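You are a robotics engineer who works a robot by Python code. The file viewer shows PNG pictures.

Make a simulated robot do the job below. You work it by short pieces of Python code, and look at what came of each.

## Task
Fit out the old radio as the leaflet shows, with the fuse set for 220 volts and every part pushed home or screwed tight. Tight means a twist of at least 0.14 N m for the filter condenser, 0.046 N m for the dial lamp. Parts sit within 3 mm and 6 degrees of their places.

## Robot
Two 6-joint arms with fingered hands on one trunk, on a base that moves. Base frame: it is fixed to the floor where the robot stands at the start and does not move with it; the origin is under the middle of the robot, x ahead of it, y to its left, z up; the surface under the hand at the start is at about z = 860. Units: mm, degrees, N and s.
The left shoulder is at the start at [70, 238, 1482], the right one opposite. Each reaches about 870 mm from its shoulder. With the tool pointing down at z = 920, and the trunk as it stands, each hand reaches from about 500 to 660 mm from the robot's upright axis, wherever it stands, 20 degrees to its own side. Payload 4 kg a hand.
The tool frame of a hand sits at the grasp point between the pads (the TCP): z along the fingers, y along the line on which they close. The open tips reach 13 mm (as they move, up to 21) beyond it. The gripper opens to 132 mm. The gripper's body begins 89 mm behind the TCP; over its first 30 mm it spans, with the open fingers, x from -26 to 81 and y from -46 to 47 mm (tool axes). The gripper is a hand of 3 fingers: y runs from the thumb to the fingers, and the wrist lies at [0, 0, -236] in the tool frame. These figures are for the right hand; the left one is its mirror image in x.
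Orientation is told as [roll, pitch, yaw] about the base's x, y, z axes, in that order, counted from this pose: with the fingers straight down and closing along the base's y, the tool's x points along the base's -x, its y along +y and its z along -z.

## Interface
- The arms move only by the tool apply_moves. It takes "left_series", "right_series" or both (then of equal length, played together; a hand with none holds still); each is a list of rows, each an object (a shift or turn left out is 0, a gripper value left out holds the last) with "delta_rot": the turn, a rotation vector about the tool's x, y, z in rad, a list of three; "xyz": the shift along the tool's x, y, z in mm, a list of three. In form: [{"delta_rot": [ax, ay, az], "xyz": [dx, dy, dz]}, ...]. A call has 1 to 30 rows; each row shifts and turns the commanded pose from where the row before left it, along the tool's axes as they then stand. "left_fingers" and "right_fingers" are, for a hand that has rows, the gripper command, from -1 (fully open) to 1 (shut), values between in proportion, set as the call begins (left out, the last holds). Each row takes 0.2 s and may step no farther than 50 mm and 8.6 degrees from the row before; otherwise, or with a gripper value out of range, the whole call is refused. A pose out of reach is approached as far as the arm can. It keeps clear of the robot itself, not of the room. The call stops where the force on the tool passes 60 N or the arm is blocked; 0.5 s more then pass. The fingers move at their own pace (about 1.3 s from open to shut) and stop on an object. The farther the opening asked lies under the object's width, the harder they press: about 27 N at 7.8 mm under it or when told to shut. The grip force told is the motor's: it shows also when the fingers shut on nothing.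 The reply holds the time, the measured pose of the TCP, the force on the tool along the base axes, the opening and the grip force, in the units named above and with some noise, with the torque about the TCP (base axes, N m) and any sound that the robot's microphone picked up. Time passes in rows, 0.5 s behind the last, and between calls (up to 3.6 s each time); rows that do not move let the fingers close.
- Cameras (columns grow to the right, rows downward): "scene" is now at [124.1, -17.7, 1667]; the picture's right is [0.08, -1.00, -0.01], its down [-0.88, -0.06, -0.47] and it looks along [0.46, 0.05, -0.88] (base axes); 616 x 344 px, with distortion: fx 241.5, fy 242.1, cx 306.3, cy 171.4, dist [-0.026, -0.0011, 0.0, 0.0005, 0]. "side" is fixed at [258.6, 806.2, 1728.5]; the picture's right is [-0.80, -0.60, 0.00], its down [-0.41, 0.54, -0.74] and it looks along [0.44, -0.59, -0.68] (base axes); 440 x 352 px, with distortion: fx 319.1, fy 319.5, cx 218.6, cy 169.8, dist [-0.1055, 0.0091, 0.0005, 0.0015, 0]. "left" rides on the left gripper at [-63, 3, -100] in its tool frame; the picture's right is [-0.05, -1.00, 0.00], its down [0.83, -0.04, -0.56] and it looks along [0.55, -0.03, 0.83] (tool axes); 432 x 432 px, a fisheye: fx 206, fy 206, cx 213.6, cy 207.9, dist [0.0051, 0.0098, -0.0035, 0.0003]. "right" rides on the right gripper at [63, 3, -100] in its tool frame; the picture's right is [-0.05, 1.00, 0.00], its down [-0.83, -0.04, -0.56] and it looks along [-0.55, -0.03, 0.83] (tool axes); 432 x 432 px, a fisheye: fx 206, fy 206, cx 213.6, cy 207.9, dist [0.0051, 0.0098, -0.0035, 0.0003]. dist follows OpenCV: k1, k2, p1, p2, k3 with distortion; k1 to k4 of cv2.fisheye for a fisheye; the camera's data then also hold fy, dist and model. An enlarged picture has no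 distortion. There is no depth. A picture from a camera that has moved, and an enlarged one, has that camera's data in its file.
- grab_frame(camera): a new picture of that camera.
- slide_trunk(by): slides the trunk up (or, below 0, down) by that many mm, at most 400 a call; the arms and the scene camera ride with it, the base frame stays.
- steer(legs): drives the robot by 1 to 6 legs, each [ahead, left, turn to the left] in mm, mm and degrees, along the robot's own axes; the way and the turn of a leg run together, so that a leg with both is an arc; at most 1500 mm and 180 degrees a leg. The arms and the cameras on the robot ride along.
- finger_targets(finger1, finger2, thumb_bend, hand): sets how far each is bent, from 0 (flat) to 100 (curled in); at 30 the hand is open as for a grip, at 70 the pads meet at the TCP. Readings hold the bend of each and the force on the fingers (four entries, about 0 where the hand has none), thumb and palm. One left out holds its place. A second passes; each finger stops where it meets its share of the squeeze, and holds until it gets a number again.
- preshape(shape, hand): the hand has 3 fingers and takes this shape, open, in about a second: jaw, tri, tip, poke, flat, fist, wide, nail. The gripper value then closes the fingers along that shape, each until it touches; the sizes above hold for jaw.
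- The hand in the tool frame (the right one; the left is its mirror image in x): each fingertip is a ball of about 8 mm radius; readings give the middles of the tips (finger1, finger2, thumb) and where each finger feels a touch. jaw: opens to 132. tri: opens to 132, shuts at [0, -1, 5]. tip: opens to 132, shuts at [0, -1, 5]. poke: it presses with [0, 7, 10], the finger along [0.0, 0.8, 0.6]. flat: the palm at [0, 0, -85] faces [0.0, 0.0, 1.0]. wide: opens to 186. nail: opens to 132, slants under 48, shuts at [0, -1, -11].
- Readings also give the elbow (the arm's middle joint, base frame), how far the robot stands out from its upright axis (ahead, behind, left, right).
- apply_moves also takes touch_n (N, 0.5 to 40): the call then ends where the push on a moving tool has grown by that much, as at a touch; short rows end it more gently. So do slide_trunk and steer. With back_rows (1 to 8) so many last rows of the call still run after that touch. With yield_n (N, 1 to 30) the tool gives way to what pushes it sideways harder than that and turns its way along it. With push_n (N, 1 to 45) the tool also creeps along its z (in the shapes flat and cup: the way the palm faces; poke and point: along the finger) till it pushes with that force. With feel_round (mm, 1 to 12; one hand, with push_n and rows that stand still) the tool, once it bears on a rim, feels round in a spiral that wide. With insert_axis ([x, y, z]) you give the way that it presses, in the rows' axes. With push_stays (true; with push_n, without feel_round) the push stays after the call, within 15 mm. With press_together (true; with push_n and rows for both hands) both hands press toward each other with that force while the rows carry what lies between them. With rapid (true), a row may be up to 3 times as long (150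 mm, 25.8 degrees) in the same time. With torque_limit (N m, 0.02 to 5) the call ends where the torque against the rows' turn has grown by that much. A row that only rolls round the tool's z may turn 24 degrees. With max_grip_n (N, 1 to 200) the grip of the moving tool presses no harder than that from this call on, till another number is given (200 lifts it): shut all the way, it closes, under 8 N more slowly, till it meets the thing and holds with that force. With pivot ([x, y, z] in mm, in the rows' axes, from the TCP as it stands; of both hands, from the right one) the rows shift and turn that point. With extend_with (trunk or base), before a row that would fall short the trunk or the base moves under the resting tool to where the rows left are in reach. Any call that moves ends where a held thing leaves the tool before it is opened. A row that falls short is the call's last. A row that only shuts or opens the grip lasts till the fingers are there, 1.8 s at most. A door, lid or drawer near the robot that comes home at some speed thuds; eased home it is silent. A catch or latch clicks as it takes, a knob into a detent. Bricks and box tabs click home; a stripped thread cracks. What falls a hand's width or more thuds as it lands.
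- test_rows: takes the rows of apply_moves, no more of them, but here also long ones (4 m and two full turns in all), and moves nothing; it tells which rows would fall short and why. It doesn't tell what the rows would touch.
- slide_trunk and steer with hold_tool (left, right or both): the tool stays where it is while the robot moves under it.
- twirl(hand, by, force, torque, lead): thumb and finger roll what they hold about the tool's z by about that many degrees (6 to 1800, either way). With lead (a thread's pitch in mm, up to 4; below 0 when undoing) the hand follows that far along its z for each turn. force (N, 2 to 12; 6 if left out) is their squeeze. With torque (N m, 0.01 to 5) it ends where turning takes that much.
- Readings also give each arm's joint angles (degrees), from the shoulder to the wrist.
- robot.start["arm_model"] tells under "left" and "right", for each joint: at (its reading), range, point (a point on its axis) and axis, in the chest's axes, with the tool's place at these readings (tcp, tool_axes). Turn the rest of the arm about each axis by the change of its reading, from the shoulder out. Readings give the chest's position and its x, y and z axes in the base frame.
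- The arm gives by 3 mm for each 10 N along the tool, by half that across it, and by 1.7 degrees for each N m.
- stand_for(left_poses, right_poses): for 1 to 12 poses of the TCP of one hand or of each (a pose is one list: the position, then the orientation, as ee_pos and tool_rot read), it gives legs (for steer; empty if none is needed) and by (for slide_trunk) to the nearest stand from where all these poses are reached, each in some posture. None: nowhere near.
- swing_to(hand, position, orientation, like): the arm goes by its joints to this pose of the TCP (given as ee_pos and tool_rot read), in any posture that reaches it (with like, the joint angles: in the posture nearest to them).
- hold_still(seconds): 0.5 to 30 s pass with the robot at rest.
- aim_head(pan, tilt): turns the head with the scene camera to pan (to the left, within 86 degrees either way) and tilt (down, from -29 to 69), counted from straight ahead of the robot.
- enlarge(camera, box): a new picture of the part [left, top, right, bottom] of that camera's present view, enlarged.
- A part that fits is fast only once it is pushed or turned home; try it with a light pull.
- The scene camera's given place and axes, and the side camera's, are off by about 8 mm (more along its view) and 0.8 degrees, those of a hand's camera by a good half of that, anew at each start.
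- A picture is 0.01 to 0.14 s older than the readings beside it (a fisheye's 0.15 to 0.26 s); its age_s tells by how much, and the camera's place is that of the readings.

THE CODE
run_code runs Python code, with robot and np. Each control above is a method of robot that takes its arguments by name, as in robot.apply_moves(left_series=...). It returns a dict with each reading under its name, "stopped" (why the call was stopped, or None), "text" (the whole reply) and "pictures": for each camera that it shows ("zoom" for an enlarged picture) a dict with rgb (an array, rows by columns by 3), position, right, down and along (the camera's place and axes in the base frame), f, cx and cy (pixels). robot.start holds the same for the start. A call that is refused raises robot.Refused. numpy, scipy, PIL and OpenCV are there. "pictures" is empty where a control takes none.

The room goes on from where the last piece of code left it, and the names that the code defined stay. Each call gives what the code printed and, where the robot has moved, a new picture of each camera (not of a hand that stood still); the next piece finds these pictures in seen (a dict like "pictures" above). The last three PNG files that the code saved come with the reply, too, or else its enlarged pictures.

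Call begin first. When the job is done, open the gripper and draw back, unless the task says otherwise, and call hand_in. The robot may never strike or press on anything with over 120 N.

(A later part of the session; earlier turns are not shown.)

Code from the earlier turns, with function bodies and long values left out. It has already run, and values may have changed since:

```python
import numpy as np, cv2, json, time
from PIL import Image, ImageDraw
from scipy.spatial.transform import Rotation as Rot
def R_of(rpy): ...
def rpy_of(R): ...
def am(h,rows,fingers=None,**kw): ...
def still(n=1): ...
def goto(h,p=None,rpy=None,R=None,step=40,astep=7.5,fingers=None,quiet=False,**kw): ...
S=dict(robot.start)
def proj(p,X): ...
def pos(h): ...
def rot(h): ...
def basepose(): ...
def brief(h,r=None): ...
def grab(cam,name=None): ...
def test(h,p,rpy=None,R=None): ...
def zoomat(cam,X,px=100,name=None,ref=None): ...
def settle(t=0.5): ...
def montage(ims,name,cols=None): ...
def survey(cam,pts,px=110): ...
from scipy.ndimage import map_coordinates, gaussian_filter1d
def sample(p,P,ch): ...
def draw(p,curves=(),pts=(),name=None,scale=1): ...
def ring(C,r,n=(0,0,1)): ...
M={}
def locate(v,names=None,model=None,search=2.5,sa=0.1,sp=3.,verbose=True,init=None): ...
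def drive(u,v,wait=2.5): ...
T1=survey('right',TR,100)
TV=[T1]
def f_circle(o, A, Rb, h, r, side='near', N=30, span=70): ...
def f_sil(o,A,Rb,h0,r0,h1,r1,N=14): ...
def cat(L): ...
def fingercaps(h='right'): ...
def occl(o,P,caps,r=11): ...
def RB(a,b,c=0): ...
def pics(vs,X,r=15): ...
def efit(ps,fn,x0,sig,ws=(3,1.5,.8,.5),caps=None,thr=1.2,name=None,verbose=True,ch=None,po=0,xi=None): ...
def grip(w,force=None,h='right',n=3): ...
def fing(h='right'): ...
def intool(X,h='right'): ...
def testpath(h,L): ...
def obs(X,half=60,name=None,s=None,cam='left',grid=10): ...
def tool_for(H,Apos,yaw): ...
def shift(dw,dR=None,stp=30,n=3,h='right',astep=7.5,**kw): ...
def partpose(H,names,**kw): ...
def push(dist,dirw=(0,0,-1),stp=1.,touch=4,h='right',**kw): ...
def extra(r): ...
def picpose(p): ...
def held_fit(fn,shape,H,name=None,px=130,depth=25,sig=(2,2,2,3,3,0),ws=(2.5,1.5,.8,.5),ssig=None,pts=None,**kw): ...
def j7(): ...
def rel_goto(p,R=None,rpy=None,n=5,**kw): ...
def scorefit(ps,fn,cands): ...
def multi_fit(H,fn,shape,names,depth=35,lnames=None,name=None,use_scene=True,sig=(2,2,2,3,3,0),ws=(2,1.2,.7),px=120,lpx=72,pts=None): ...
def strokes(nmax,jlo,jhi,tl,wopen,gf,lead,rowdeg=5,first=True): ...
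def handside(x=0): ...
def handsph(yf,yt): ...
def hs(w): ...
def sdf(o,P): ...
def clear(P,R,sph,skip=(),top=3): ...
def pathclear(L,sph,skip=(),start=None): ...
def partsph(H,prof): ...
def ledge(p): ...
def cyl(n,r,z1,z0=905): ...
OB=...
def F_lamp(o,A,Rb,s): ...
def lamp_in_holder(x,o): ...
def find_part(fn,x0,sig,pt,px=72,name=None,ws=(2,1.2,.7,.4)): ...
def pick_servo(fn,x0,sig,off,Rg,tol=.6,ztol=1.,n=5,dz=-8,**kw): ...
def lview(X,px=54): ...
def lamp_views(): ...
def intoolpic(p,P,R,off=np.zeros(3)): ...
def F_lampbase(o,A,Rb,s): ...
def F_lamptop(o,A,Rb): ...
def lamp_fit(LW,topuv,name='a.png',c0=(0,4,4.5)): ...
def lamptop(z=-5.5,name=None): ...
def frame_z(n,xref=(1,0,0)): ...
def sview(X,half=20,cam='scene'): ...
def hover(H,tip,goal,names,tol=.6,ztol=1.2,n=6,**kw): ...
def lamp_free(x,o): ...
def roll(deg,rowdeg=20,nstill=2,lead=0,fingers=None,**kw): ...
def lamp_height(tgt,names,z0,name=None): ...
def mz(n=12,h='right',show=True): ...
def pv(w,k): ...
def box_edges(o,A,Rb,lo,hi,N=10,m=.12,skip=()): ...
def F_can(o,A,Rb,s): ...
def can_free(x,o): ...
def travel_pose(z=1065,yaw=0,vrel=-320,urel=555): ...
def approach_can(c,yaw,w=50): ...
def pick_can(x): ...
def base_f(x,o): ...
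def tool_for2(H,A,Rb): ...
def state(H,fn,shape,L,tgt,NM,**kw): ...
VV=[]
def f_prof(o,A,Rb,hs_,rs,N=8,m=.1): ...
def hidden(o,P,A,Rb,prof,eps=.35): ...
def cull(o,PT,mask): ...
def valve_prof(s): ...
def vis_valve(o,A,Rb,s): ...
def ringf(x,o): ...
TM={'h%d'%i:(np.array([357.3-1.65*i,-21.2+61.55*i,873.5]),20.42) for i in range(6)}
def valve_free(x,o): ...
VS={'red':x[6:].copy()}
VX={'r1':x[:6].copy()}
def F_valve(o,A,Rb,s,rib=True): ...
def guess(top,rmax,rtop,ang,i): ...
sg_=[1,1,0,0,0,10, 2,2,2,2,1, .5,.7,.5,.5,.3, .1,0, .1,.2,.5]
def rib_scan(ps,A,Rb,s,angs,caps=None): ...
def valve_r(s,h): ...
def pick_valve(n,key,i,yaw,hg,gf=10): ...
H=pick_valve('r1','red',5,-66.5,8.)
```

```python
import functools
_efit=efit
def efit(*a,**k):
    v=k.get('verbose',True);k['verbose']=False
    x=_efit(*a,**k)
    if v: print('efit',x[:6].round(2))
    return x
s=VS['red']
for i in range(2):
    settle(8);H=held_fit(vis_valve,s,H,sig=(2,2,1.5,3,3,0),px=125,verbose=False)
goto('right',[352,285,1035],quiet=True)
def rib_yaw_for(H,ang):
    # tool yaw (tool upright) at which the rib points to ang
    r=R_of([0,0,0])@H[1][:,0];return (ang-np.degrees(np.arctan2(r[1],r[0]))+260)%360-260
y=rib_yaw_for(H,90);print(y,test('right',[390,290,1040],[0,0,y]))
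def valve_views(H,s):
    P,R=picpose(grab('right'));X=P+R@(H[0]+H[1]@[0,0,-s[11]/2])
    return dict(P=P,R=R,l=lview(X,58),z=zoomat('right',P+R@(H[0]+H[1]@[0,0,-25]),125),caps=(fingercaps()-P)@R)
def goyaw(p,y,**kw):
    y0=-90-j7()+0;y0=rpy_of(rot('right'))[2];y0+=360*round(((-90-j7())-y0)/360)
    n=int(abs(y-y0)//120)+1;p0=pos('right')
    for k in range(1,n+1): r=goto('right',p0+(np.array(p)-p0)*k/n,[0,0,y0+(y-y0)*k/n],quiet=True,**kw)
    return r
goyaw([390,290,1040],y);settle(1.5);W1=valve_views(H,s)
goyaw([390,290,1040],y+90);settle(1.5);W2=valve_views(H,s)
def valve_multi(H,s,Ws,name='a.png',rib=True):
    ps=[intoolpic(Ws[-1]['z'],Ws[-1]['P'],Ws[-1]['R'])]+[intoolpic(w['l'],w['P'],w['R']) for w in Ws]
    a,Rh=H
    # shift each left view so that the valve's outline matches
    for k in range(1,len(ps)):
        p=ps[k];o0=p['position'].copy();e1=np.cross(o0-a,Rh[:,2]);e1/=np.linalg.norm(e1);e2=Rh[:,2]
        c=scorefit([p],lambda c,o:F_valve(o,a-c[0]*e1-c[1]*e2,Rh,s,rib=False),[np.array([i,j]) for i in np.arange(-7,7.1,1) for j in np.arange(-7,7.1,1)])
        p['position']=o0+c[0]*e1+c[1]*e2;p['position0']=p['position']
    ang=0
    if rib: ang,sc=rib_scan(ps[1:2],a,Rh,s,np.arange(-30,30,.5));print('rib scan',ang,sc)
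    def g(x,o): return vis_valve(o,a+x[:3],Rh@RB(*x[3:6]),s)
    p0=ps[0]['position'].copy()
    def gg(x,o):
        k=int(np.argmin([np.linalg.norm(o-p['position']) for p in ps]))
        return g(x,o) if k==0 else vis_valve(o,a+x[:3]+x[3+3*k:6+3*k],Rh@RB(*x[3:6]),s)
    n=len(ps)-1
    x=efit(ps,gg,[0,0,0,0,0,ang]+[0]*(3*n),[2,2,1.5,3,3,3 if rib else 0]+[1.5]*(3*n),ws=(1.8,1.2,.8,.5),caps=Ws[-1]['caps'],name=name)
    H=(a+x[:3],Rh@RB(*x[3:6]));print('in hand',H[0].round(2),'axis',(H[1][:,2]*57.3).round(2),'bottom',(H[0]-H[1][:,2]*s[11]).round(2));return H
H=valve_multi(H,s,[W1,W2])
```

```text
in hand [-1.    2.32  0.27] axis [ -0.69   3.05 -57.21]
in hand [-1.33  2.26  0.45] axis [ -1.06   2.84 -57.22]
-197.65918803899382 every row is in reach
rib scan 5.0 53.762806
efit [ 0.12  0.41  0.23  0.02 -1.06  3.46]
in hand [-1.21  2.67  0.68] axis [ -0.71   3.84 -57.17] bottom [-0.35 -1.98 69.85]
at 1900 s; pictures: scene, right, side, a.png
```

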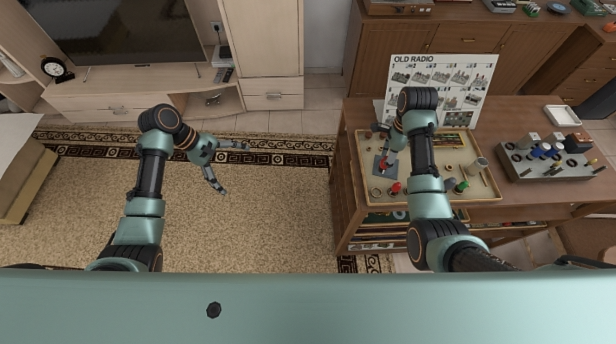

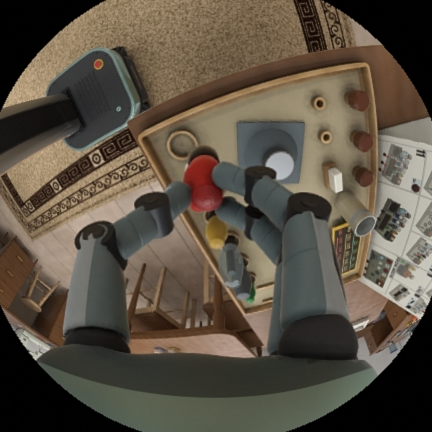

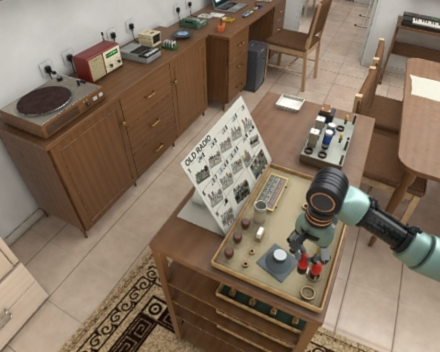

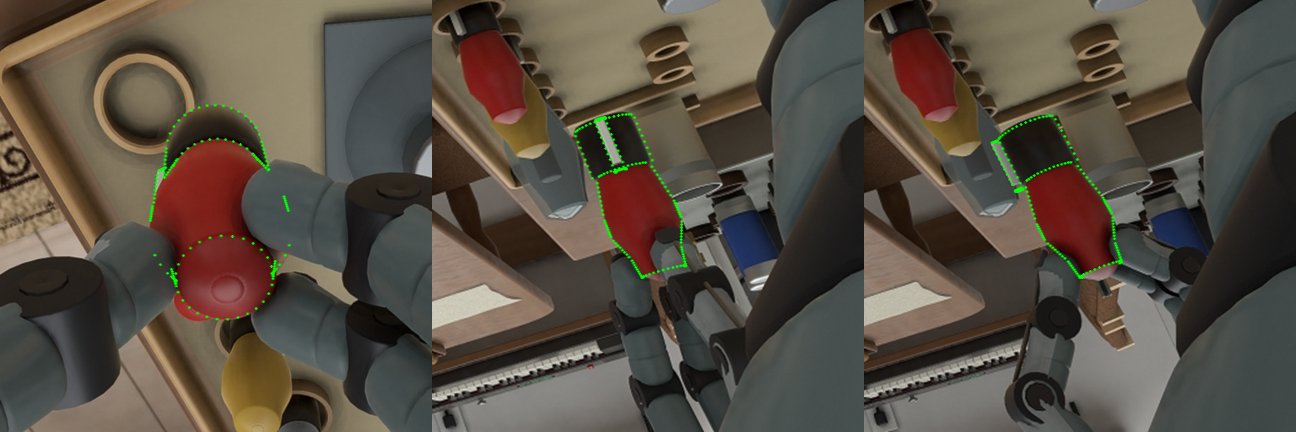

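```python
c=TM['h5'][0];goal=np.array([c[0]+1.2,c[1],866.])
yaw=rpy_of(rot('right'))[2]
p,Rg=tool_for(H,goal+[0,0,s[11]+14],yaw)
goto('right',p+[0,0,30],R=Rg,quiet=True,step=30,astep=3)
rel_goto(p,Rg,stp=15,n=3)
H=held_fit(vis_valve,s,H,sig=(2,2,1.5,3,3,0),px=125,verbose=False,name='b.png')
v=survey('right',[TM['h5'][0],TM['h4'][0],TM['h3'][0]],100);locate(v,['h5','h4','h3'],model=TM);P,R=picpose(v[0])
B=P+R@(H[0]-H[1][:,2]*s[11]);print('bottom',B-goal)
shift(np.r_[(goal-B)[:2],-4],stp=3,n=1)
push(16,stp=1.5,touch=2.5)
P,R=picpose(grab('right'));print('bottom',P+R@(H[0]-H[1][:,2]*s[11])-goal);fing()
obs(goal+[0,0,40],50,'a.png');
```

```text
right t 1901.9 pos [349.5 286.5 946.5] rot [   3.9   -0.9 -107.5] F [ 0.3 -0.  -0.6] M [ 0.02  0.03 -0.01] w 14.9 g 9.7 stop None
   | right_mean force: [-0.21, 0.15, -0.4]
in hand [-1.78  2.62  1.71] axis [ -0.95   4.01 -57.15]
locate d [-0.84 -0.81 -0.69] rot [0.   0.01 0.03] {'h5': 0.69, 'h4': 0.5, 'h3': 0.27}
bottom [ 0.33 -1.97  9.55]
right t 1904.8 pos [348.8 289.4 934.5] rot [   3.9   -0.9 -107.5] F [-0.1 -0.1 -0.8] M [ 0.02 -0.01 -0.04] w 14.9 g 10.5 stop stopped in row 8 (right hand): the force on the tool changed by as much as was asked; the commanded pose now lies on the row's line, as far along as the tool got
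   | stopped in row 8 (right hand): the force on the tool changed by as much as was asked; the commanded pose now lies on the row's line, as far along as the tool got
bottom [-0.55 -0.11 -2.59]
tip w 14.9 bend [67.0, 67.0, 65.0] tips [[12.9, 13.0, 4.9], [-12.4, 13.1, 4.0], [-0.1, -15.9, 2.3]] ff [3.5, 5.0, 0.0, 0.0, 7.4, 0.1] g 10.5
at 1905 s; pictures: scene, right, side, b.png, a.png
```

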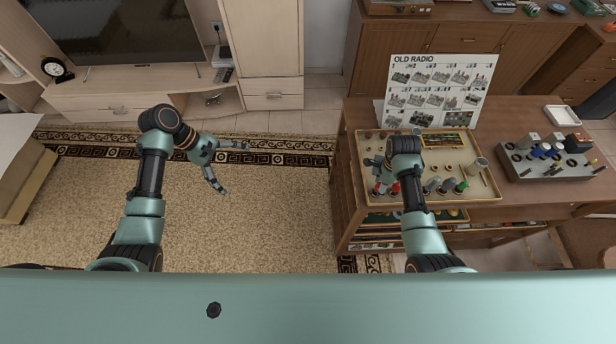

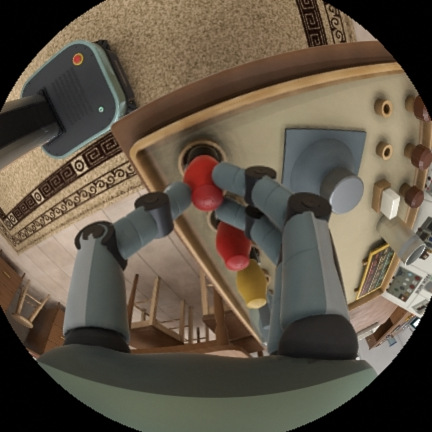

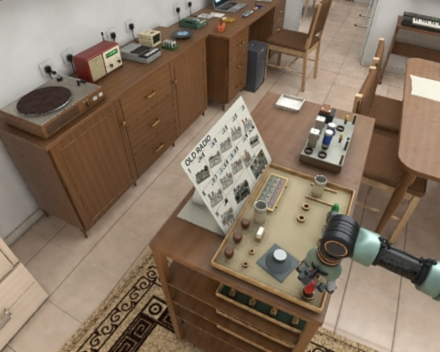

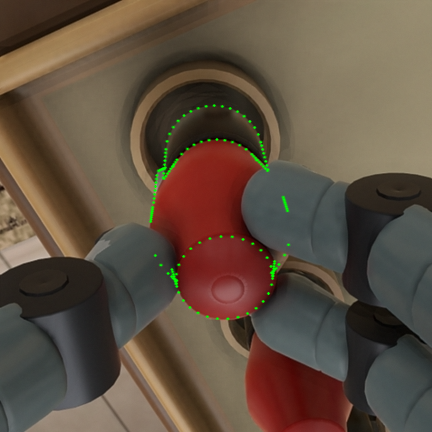

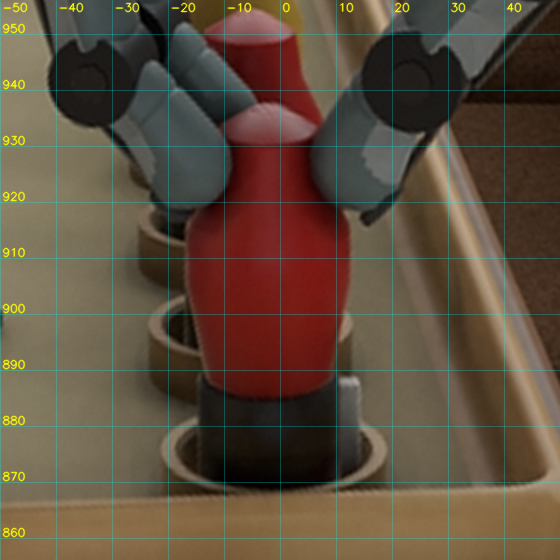

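```python
settle(.5);brief('right');fing();print(S.get('right_touch'))
b=grab('left');z=zoomat('left',goal+[0,0,50],54,ref=b)
P,R=pos('right'),rot('right')
cur=[ring(P+R@np.array(t),8,n=z['position']-P) for t in S['right_fingertips']]
x=efit([z],valve_free,[goal[0]+2,goal[1],937,0,0,185]+list(s),[4,0,4,0,2,0]+[0]*15,ws=(3,2,1,.5))
Pp,T=vis_valve(z['position'],x[:3],RB(*x[3:6]),s)
im=draw(z,cur,[q for q in proj(z,Pp) if abs(q).max()<1000],scale=2)
Image.fromarray(np.ascontiguousarray(im[::-1,::-1])).save('a.png');print(intool(x[:3]))
```

```text
right t 1905.3 pos [348.7 288.9 934.3] rot [   4.    -0.8 -107.5] F [ 0.9  0.2 -0.1] M [ 0.02 -0.01  0.  ] w 14.9 g 9.9 stop None
tip w 14.9 bend [67.0, 67.0, 65.0] tips [[12.9, 13.0, 4.9], [-12.4, 13.1, 4.0], [-0.1, -15.9, 2.3]] ff [4.0, 4.9, 0.1, 0.1, 7.7, 0.1] g 9.9
[[7.0, 10.3, 9.5], [-6.3, 10.4, 6.2], [-1.3, -10.2, 6.3]]
efit [352.59 286.55 936.8    0.    -0.05 185.  ]
[-1.09  4.62 -2.17]
at 1905 s; pictures: scene, side, a.png
```

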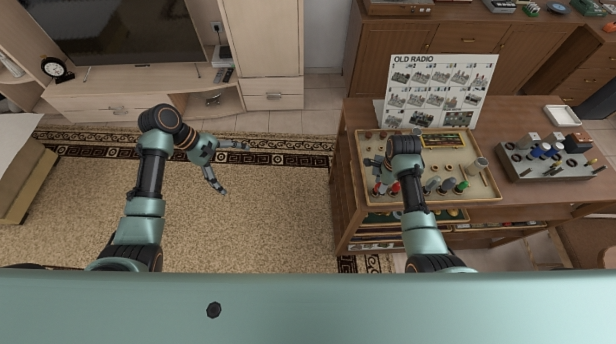

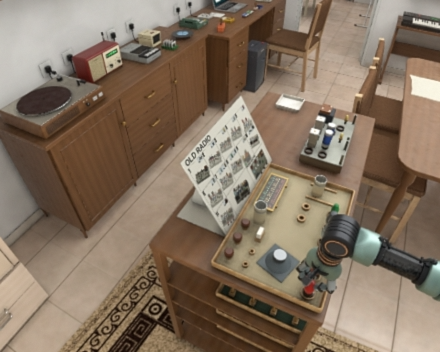

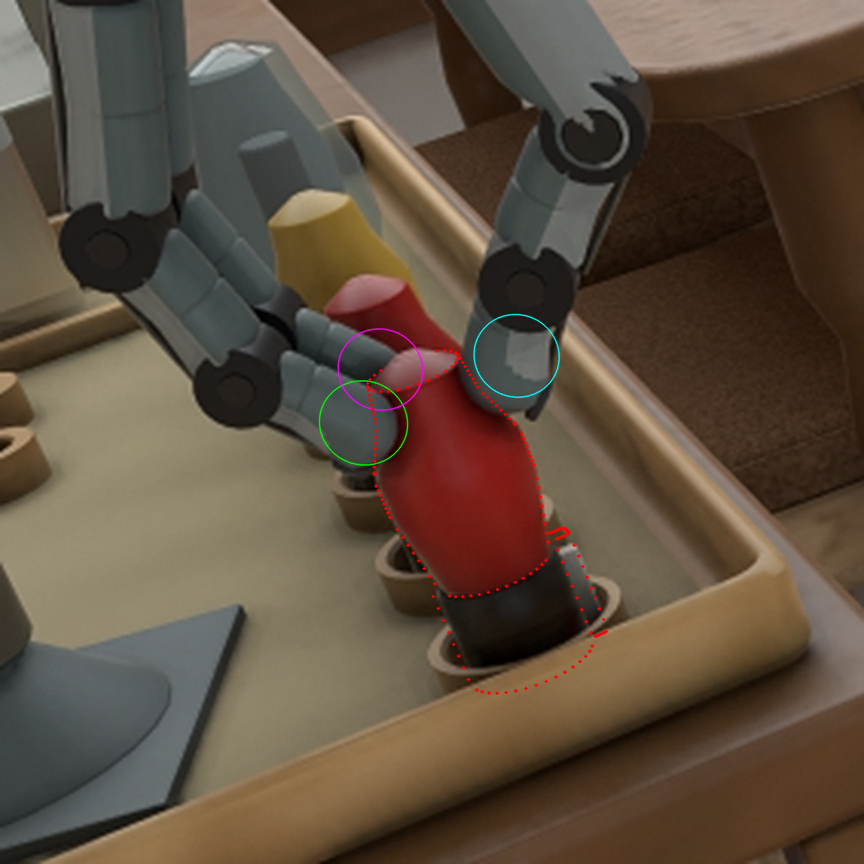

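```python
import inspect
print(VS); print(VX); print(OB)
brief('right');fing()
```

```text
{'red': array([ 3.72, 12.06, 22.09, 30.89, 47.76,  9.07, 10.45, 14.86, 14.76, 11.54, 13.03, 69.33,  2.18, 16.27, 46.36]), 'amber': array([ 3.35, 13.27, 24.17, 34.87, 52.8 ,  9.71, 11.71, 15.94, 15.69, 11.57, 13.09, 74.7 ,  2.08, 16.53, 50.91]), 'blue': array([ 6.49, 18.3 , 32.72, 48.25, 76.56, 13.32, 16.04, 19.88, 19.81, 11.5 , 13.07, 98.2 ,  2.04, 16.48, 74.  ]), 'black': array([ 3.4 , 12.94, 29.19, 41.91, 65.31, 11.42, 13.46, 18.81, 18.65, 11.41, 13.02, 86.7 ,  2.2 , 16.4 , 63.03]), 'green': array([ 2.68, 11.69, 18.47, 24.97, 40.67,  7.87,  9.05, 12.74, 12.77, 11.52, 13.11, 62.2 ,  2.11, 16.68, 39.59])}
{'r1': array([ 349.25,  286.55,  935.17,    0.  ,    0.  , -139.01]), 'r2': array([350.93, 224.94, 935.2 ,   0.  ,   0.  , 119.39]), 'amber': array([352.55, 163.37, 940.5 ,   0.  ,   0.  , -27.25]), 'blue': array([ 354.3 ,  101.75,  964.  ,    0.  ,    0.  , -181.01]), 'black': array([355.86,  40.12, 952.5 ,   0.  ,   0.  ,  72.43]), 'green': array([ 357.52,  -21.42,  928.  ,    0.  ,    0.  , -112.35])}
{'table': ('box', 560, -190, 280, 530, 0, 800, 863), 'chassis': ('box', 470, -415, 81, 161, 1.52, 863, 905), 'condA': ('cyl', np.float64(474.1427115704667), np.float64(-335.666974942092), 16.2, 905, 984), 'condB': ('cyl', np.float64(475.5872334463505), np.float64(-389.17563080728587), 16.2, 905, 984), 'coilA': ('box', 527.4, -327.3, 16.7, 16.7, 1.52, 905, 975), 'coilB': ('box', 530.1, -428.3, 16.7, 16.7, 1.52, 905, 975), 'lampA': ('cyl', np.float64(428.35915769504203), np.float64(-400.37823950461814), 7.8, 905, 951.5), 'lampB': ('cyl', np.float64(436.3032724560201), np.float64(-548.6571186574577), 7.8, 905, 951.5), 'trafo': ('box', 524, -537, 31, 32, 1.52, 905, 957), 'fusepanel':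 ('box', 530.5, -539, 22, 31, 1.52, 950, 966), 'post1': ('box', 395.3, -269.5, 5.3, 4.7, 1.52, 905, 955.5), 'post2': ('box', 397.6, -356.5, 5.3, 4.7, 1.52, 905, 955.5), 'post3': ('box', 398.3, -386.7, 5.3, 4.7, 1.52, 905, 955.5), 'post4': ('box', 402.7, -552, 5.3, 4.7, 1.52, 905, 955.5), 's_red1': ('cyl', np.float64(526.0479415743689), np.float64(-276.865580335846), 18, 905, 916), 's_red2': ('cyl', np.float64(528.7939828404424), np.float64(-377.8358038964501), 18, 905, 916), 's_amber': ('cyl', np.float64(531.3961929930165), np.float64(-474.86946984840466), 18, 905, 916), 's_blue': ('cyl', np.float64(470.58261788344294), np.float64(-278.3648107220283), 18, 905, 916), 's_black': ('cyl', np.float64(475.1040582215882), np.float64(-444.6640710605694), 18, 905, 916), 's_green': ('cyl', np.float64(446.7245019488547), np.float64(-495.0727071354679), 18, 905, 916), 'tray': ('box', 472, 80, 165, 255, 1.5, 860, 866), 'rimL': ('box', 472, 328, 165, 6, 1.5, 860, 881), 'rimB': ('box', 638, 82, 6, 255, 1.5, 860, 881), 'rimF': ('box', 306, 76, 6, 255, 1.5, 860, 881), 'rimR': ('box', 478, -168, 165, 6, 1.5, 860, 881), 't_lh1': ('cyl', 545.8, 237.1, 9, 865, 876), 't_lh2': ('cyl', 544.5, 287, 9, 865, 876), 't_fuse': ('box', 548, 173, 8, 17, 1.5, 865, 896), 't_k1': ('cyl', 599, 162, 14.7, 865, 901), 't_k2': ('cyl', 598, 222, 14.7, 865, 901), 't_k3': ('cyl', 596, 287, 14.7, 865, 901), 't_spk': ('cyl', 460, 230, 20, 865, 910), 't_spkc': ('cyl', 460, 230, 32, 865, 880), 't_sh1': ('cyl', 576.2, 107.5, 20, 865, 939), 't_sh2': ('cyl', 436, -104.4, 20, 865, 939), 't_dial': ('box', 587, -28, 36, 90, 1.5, 865, 877), 'leaflet': ('obb', array([ 745.,   35., 1010.]), array([[ 0.88, -0.02,  0.47],
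       [ 0.03,  1.  ,  0.  ],
       [-0.47,  0.01,  0.88]]), [5, 230, 175]), 't_v0': ('cyl', np.float64(357.52422153947987), np.float64(-21.416447982254333), np.float64(12.742958845561647), 865, np.float64(914.312074716714)), 't_v1': ('cyl', np.float64(355.8632186490167), np.float64(40.115664866648764), np.float64(18.807867165873105), 865, np.float64(937.5614524978693)), 't_v2': ('cyl', np.float64(354.2972285083697), np.float64(101.75041047840283), np.float64(19.882555338621497), 865, np.float64(943.7003189194672)), 't_v3': ('cyl', np.float64(352.5508748270575), np.float64(163.3668964610941), np.float64(15.944519102048671), 865, np.float64(925.2291644916583)), 't_v4': ('cyl', np.float64(350.9253736838479), np.float64(224.94170700993848), np.float64(14.856134425738013), 865, np.float64(921.1357072315899)), 't_vn0': ('cyl', np.float64(357.52422153947987), np.float64(-21.416447982254333), np.float64(9.050907004654956), 865, np.float64(928.0)), 't_vn1': ('cyl', np.float64(355.8632186490167), np.float64(40.115664866648764), np.float64(13.459627941222264), 865, np.float64(952.5)), 't_vn2': ('cyl', np.float64(354.2972285083697), np.float64(101.75041047840283), np.float64(16.03668257265821), 865, np.float64(964.0)), 't_vn3': ('cyl', np.float64(352.5508748270575), np.float64(163.3668964610941), np.float64(11.714069218898914), 865, np.float64(940.5)), 't_vn4': ('cyl', np.float64(350.9253736838479), np.float64(224.94170700993848), np.float64(10.450477497751045), 865, np.float64(935.2))}
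right t 1905.3 pos [348.7 288.9 934.3] rot [   4.    -0.8 -107.5] F [ 0.9  0.2 -0.1] M [ 0.02 -0.01  0.  ] w 14.9 g 9.9 stop None
tip w 14.9 bend [67.0, 67.0, 65.0] tips [[12.9, 13.0, 4.9], [-12.4, 13.1, 4.0], [-0.1, -15.9, 2.3]] ff [4.0, 4.9, 0.1, 0.1, 7.7, 0.1] g 9.9
at 1905 s; pictures: none, as the robot has not moved
```

```python
s=VS['red']
r=am('right',[{'xyz':(rot('right').T@np.array([0,0,2.5])).tolist()}]*8+still(3));brief('right');extra(r);fing()
H=(H[0]+[0,0,-3.5],H[1])
H=held_fit(vis_valve,s,H,name='a.png',sig=(2,2,.3,3,3,0),px=125)
W1=valve_views(H,s)
H2=valve_multi(H,s,[W1],name='b.png',rib=False)
obs(pos('right')+[0,0,-30],50,'c.png',grid=10)
```

```text
right t 1907.5 pos [349.5 290.1 955.4] rot [   4.    -0.9 -107.5] F [-0.1  0.  -0.7] M [ 0.01 -0.01 -0.01] w 13.8 g 9.9 stop None
   | right_mean force: [0.18, -0.21, -0.18]
tip w 13.8 bend [67.0, 67.0, 65.0] tips [[12.9, 13.0, 4.9], [-12.4, 13.1, 4.0], [-0.1, -15.9, 2.3]] ff [3.2, 4.9, 0.0, 0.0, 6.8, 0.0] g 9.9
efit [ 1.87  1.07  0.42  0.77 -1.53  0.  ]
in hand [ 0.09  3.69 -1.37] axis [  0.32   5.15 -57.07]
efit [-1.64 -0.57  3.18 -0.69  0.37  0.  ]
in hand [-1.56  3.12  1.81] axis [ -0.46   5.06 -57.07] bottom [-1.   -3.   70.87]
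at 1908 s; pictures: scene, right, side, a.png, b.png, c.png
```

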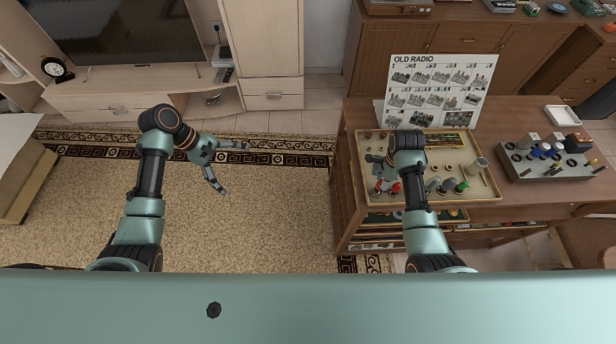

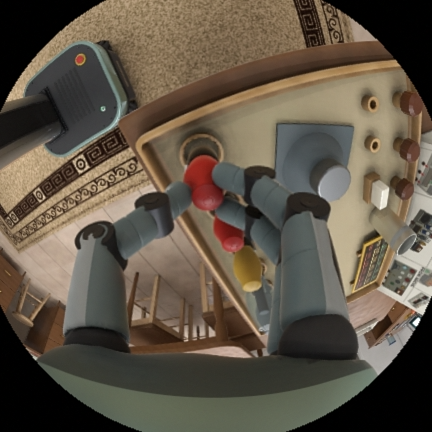

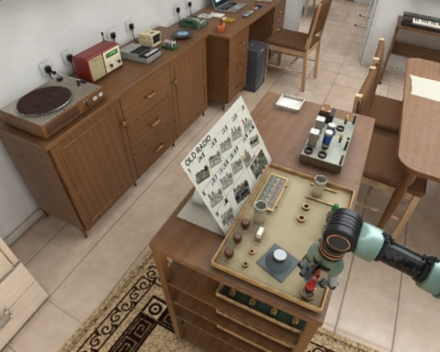

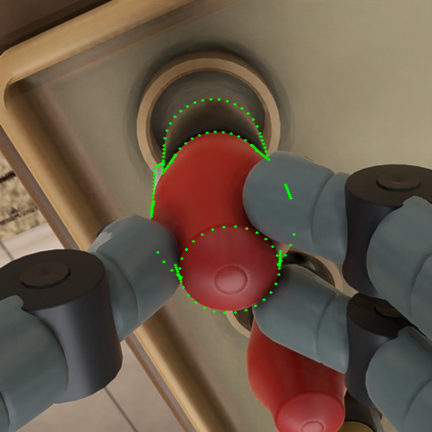

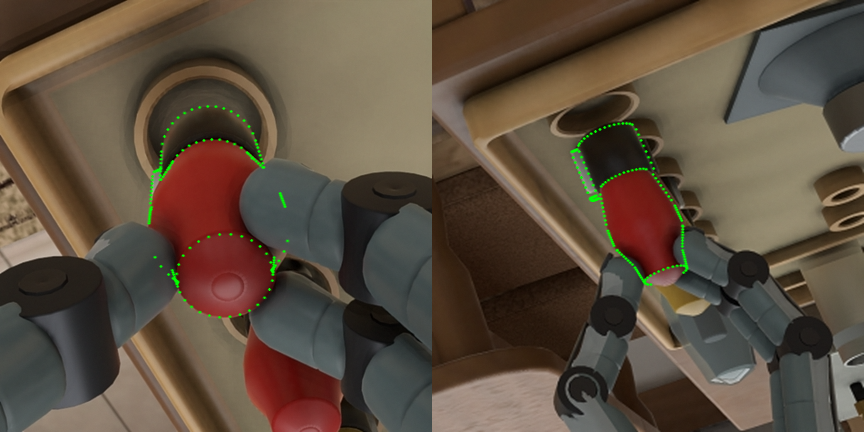

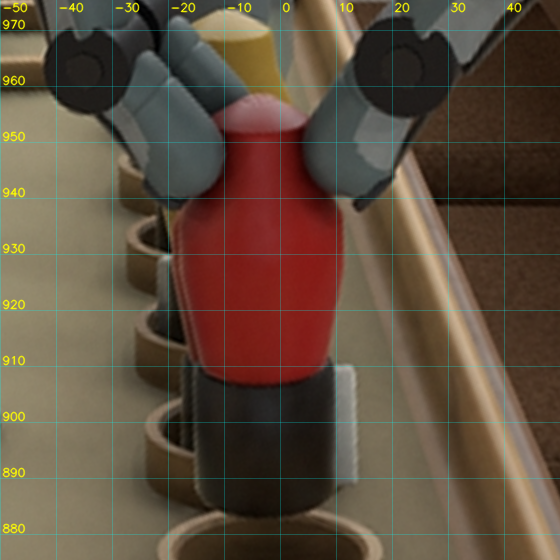

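```python
H=H2
P0,Rg=tool_for2(H,[0,0,0],RB(0,0,181.5));print(rpy_of(Rg))
b=basepose();L=[(pos('right')+[0,0,60],rot('right')),(np.array([b[0]+555,b[1]-320,1075]),Rg)]
print(testpath('right',L))
sph=np.vstack([hs(18),partsph(H,[(-10,11),(-25,15),(-45,14),(-58,14)])])
print(pathclear(L,sph))
for q,Q in L: goto('right',q,R=Q,step=20,quiet=True)
brief('right');fing()
drive(-45,-63)
brief('right');brief('left')
obs(pos('right')+[0,0,-30],50,'c.png',grid=10)
```

```text
[   5.06   -0.46 -109.64]
every row is in reach
[('tray', 15.8), ('table', 18.8), ('rimL', 20.7)]
right t 1910.3 pos [ 410.9  228.9 1075.4] rot [   4.7   -0.2 -109.3] F [-0.2  0.4 -1.3] M [-0.01  0.    0.  ] w 13.9 g 10.2 stop None
tip w 13.9 bend [67.0, 67.0, 65.0] tips [[12.9, 13.0, 4.9], [-12.2, 13.6, 5.6], [-0.4, -15.7, 4.6]] ff [3.4, 5.2, 0.0, 0.1, 7.4, 0.0] g 10.2
base [-44.48 -59.7   -1.1 ]
right t 1916.7 pos [ 513.2 -378.8 1076. ] rot [   4.8   -0.3 -109.9] F [-1.  -1.  -0.7] M [-0.   -0.02  0.  ] w 14.5 g 10.3 stop None
left t 1916.7 pos [ 449.7  156.6 1052.9] rot [-15.8  25.3  55. ] F [ 0.7 -0.2 -0.6] M [-0.01 -0.02  0.  ] w 131.7 g 0.0 stop None
at 1917 s; pictures: scene, right, left, side, c.png
```

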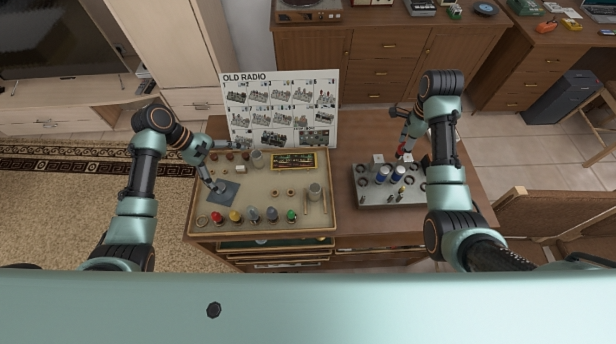

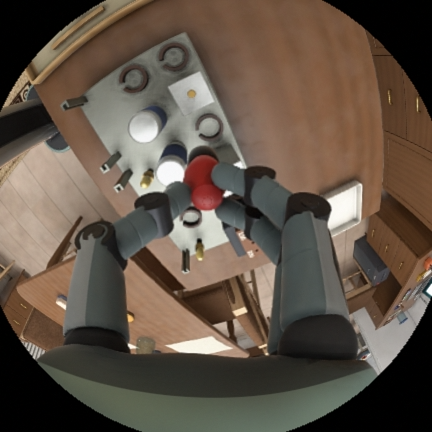

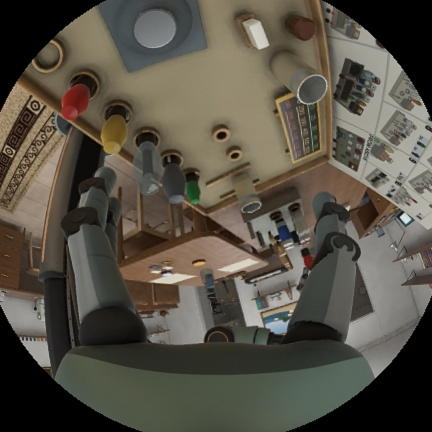

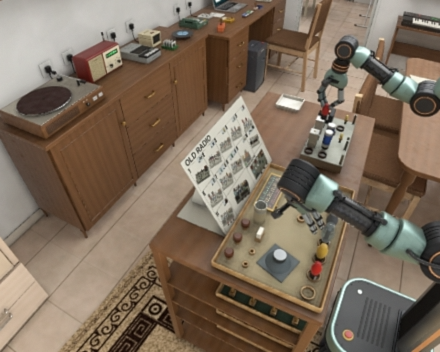

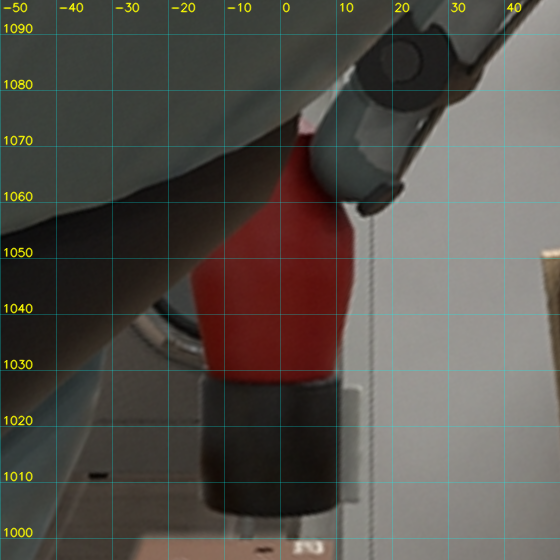

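```python
tgt=np.array(M['red2'][0]);print(tgt)
H=held_fit(vis_valve,s,H,name='a.png',sig=(2,2,.5,3,3,0),px=125)
NM=['red1','blue','red2']
Lh=s[11]
P,Rg=tool_for2(H,tgt+[0,0,80+Lh],RB(0,0,181.5));print(P,rpy_of(Rg))
sph=np.vstack([hs(18),partsph(H,[(-10,11),(-25,15),(-45,14),(-58,14)])])
P2,_=tool_for2(H,tgt+[0,0,-11+Lh],RB(0,0,181.5))
print(testpath('right',[(P,Rg),(P2,Rg)]),pathclear([(P,Rg),(P2,Rg)],sph,skip=['s_red2','chassis']), clear(P2,Rg,hs(30)))
rel_goto(P,Rg,stp=10)
A,Rb,v=partpose(H,NM);print(A+Rb@[0,0,-Lh]-tgt,Rb[:2,2]*57.3,np.degrees(np.arctan2(Rb[1,0],Rb[0,0])))
obs(pos('right')+[0,0,-50],60,'c.png',grid=10)
```

```text
[ 528.79 -377.84  916.  ]
efit [-0.02 -0.56 -0.02  0.07  0.7   0.  ]
in hand [-1.58  2.56  1.79] axis [ -0.65   4.38 -57.13]
[ 526.8  -375.43 1066.9 ] [   4.39   -0.65 -109.63]
every row is in reach [('coilB', 8.4), ('condB', 8.8), ('condA', 12.1)] [('condB', 6.3), ('coilB', 7.1), ('condA', 8.4)]
right t 1919.0 pos [ 525.8 -374.1 1067.2] rot [   4.4   -0.8 -109.9] F [ 0.5  0.  -1. ] M [-0.02 -0.02  0.02] w 14.5 g 9.7 stop None
   | right_mean force: [-0.18, 0.08, -0.36]
locate d [-1.23 -1.97  0.23] rot [-0.03 -0.01  0.06] {'red1': 0.83, 'blue': 0.92, 'red2': 0.75}
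[-2.7  -0.19 80.1 ] [-0.08  0.22] -178.64905399390662
at 1919 s; pictures: scene, right, side, a.png, c.png
```

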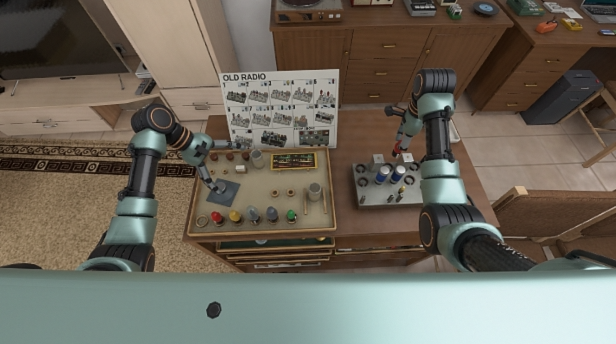

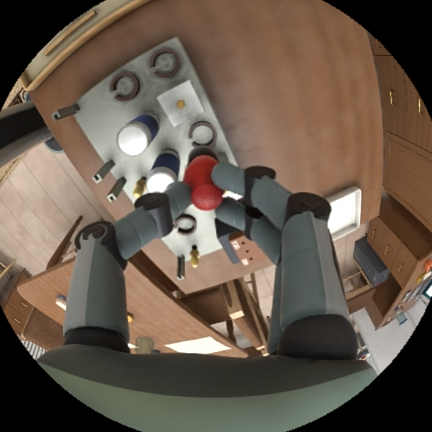

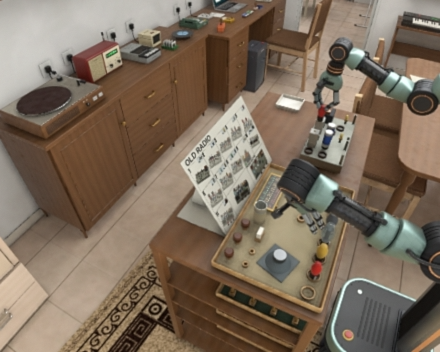

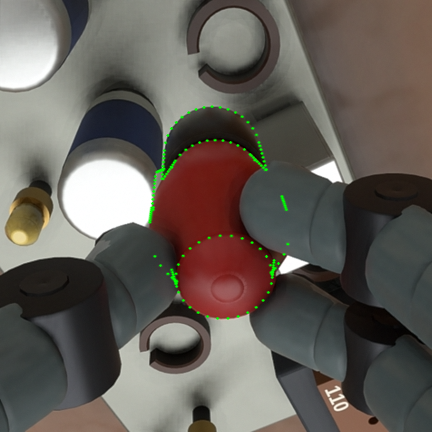

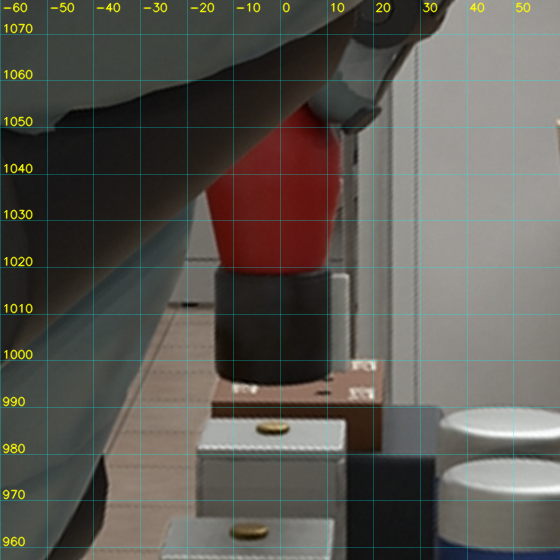

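```python
hover(H,[0,0,-Lh],tgt+[0,0,78],NM)
A,Rb,v=partpose(H,NM)
X=A+Rb@[0,0,-50]
b=grab('scene');zs=zoomat('scene',X,58,ref=b)
e1=np.cross(zs['position']-X,[0,0,1.]);e1/=np.linalg.norm(e1)
c=scorefit([zs],lambda c,o:F_valve(o,A+c[0]*e1+[0,0,c[1]],Rb,s,rib=False),[np.array([i,j]) for i in np.arange(-9,9.1,.5) for j in np.arange(-9,9.1,.5)]);print(c)
A2=A+c[0]*e1+[0,0,c[1]]
print(rib_scan([zs],A2,Rb,s,np.arange(-30,30,.5)))
im=zs['rgb'].copy()
for q in proj(zs,vis_valve(zs['position'],A2,Rb,s)[0]): cv2.circle(im,(int(q[0]*16),int(q[1]*16)),12,(0,255,0),-1,cv2.LINE_AA,4)
montage([zs['rgb'],im],'a.png',2)
```

```text
hover err [ 2.69  0.19 -2.09] tilt [-0.08  0.22]
 hover err [ 0.51  0.03 -0.54] tilt [-0.17  0.33]
locate d [-2.    0.11 -1.02] rot [-0.01  0.01  0.07] {'red1': 0.83, 'blue': 0.94, 'red2': 0.71}
[1.5 0.5]
(np.float64(-5.5), np.float32(101.02778))
at 1920 s; pictures: scene, side, a.png
```

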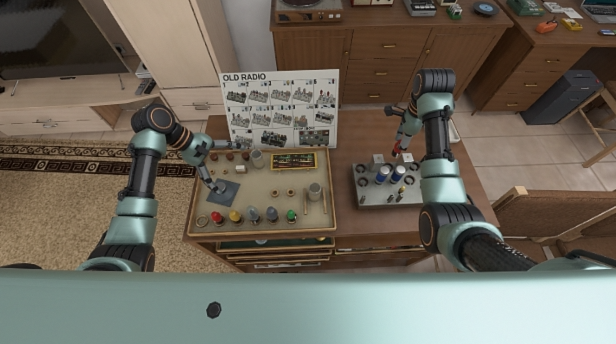

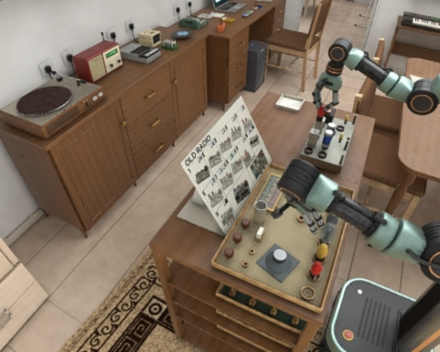

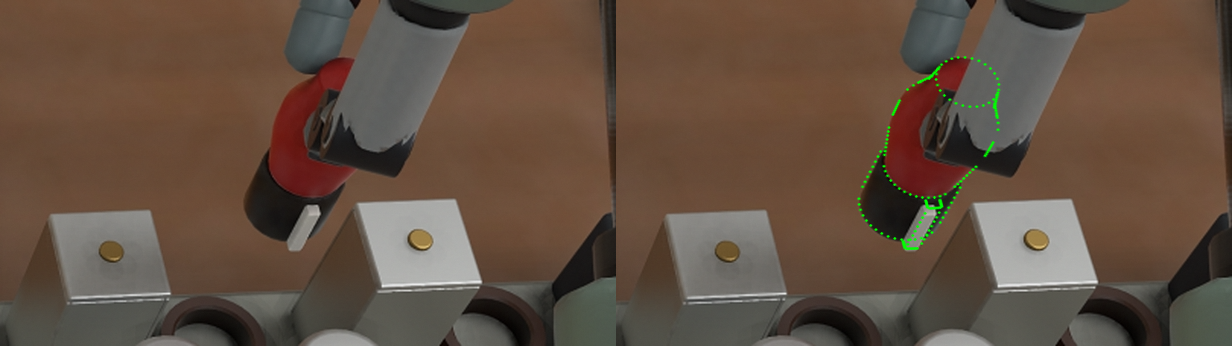

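```python
def valve_cross(H,s,cams=('scene','left'),name='a.png',rib=True,sig=(2,2,.7,3,3,5),dep=50):
    P,R=picpose(grab('right'));a,Rh=H
    X=P+R@(a+Rh@[0,0,-min(dep,s[11]-18)]);zr=zoomat('right',P+R@(a+Rh@[0,0,-25]),125)
    ps=[intoolpic(zr,P,R)];caps=(fingercaps()-P)@R
    for cam in cams:
        b=grab(cam);D=np.linalg.norm(X-b['position']);px=max(130/D*b['f']*(1.8 if cam=='scene' else 1)*.8,b['rgb'].shape[1]/10)
        p=intoolpic(zoomat(cam,X,px,ref=b),P,R);o0=p['position'].copy();e1=np.cross(o0-a,Rh[:,2]);e1/=np.linalg.norm(e1);e2=np.cross(e1,o0-a);e2/=np.linalg.norm(e2)
        PT={}
        def fn(c,o):
            Pp,T=vis_valve(o,a,Rh,s) if 'p' not in PT else PT['p'];PT['p']=(Pp,T)
            k=np.linalg.norm(Pp,axis=1)<500
            return Pp[k]-c[0]*e1-c[1]*e2,T[k]
        c=scorefit([p],fn,[np.array([i,j]) for i in np.arange(-8,8.1,.7) for j in np.arange(-8,8.1,.7)])
        p['position']=o0+c[0]*e1+c[1]*e2;p['position0']=p['position'];ps.append(p)
    ang=0
    if rib: ang,sc=rib_scan(ps[1:2],a,Rh,s,np.arange(-30,30,.5),caps);print('rib scan',ang,round(float(sc)))
    def gg(x,o):
        k=int(np.argmin([np.linalg.norm(o-p['position']) for p in ps]))
        return vis_valve(o,a+x[:3]+(x[3+3*k:6+3*k] if k else 0),Rh@RB(*x[3:6]),s)
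    n=len(ps)-1;sg=list(sig);sg[5]*=rib
    x=efit(ps,gg,[0,0,0,0,0,ang]+[0]*(3*n),sg+[1.5]*(3*n),ws=(1.8,1.2,.8,.5),caps=caps,name=name)
    H=(a+x[:3],Rh@RB(*x[3:6]));print('in hand',H[0].round(2),'axis',(H[1][:,2]*57.3).round(2),'bottom',(H[0]-H[1][:,2]*s[11]).round(2));return H
H3=valve_cross(H,s)
```

```text
rib scan -6.5 103
efit [ 0.24  0.01 -0.24  0.2  -0.03 -5.74]
in hand [-1.34  2.57  1.55] axis [ -0.45   4.34 -57.13] bottom [-0.79 -2.68 70.68]
at 1920 s; pictures: a.png
```

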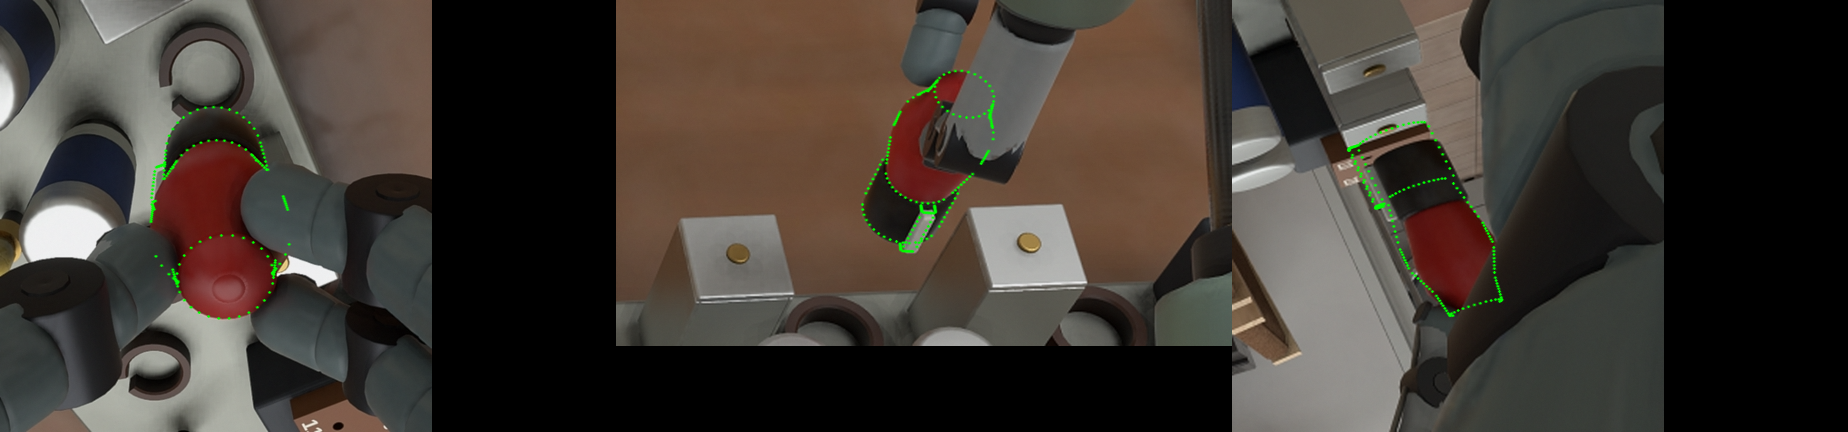

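```python
def orient(H,tip,Rgoal,names,**kw):
    A,Rb,v=partpose(H,names,verbose=False,**kw);rv=Rot.from_matrix(Rgoal@Rb.T).as_rotvec();dR=Rot.from_rotvec(rv).as_matrix()
    lever=A+Rb@np.array(tip,float)-picpose(v[0])[0];print(' orient',np.degrees(rv).round(2))
    if np.degrees(np.linalg.norm(rv))>.3: shift(-(dR@lever-lever),dR,stp=10,n=4)
H=H3;RG=RB(0,0,181.5)
orient(H,[0,0,-Lh],RG,NM)
H=valve_cross(H,s,cams=('scene',),name='b.png')
orient(H,[0,0,-Lh],RG,NM)
hover(H,[0,0,-Lh],tgt+[0,0,78],NM)
r=shift([0,0,-66],stp=6,n=4,touch_n=3);brief('right');extra(r)
A,Rb,v=partpose(H,['red1','blue']);print(A+Rb@[0,0,-Lh]-tgt,Rb[:2,2]*57.3,np.degrees(np.arctan2(Rb[1,0],Rb[0,0])))
H=held_fit(vis_valve,s,H,name='a.png',sig=(2,2,.5,3,3,0),px=125)
```

```text
orient [0.52 0.17 5.89]
rib scan -1.0 98
efit [ 0.16  0.18 -0.24  0.08 -0.21  1.15]
in hand [-1.18  2.75  1.31] axis [ -0.32   4.52 -57.12] bottom [-0.8  -2.73 70.42]
 orient [-0.08 -0.28 -1.36]
 hover err [ 0.11 -0.63 -1.28] tilt [-0.25 -0.27]
 hover err [ 0.66 -0.34  0.03] tilt [-0.21 -0.24]
 hover err [-0.48  0.41 -0.32] tilt [-0.23 -0.2 ]
 hover err [-0.17  0.1   0.04] tilt [-0.23 -0.21]
right t 1930.8 pos [ 527.5 -374.1  997.7] rot [   4.6    0.1 -105.2] F [-0.3  0.3  0.2] M [-0.02  0.   -0.01] w 14.1 g 9.9 stop None
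   | right_mean force: [-0.48, -0.15, -0.51]
locate d [-1.26 -1.27  0.4 ] rot [-0.   -0.    0.04] {'red1': 0.73, 'blue': 0.92}
[ 0.03  1.2  11.51] [-0.26 -0.28] -178.6182807114686
efit [-0.02  0.05 -0.02 -0.01  0.05  0.  ]
in hand [-1.2   2.8   1.29] axis [ -0.34   4.48 -57.12]
at 1931 s; pictures: scene, right, side, b.png, a.png
```

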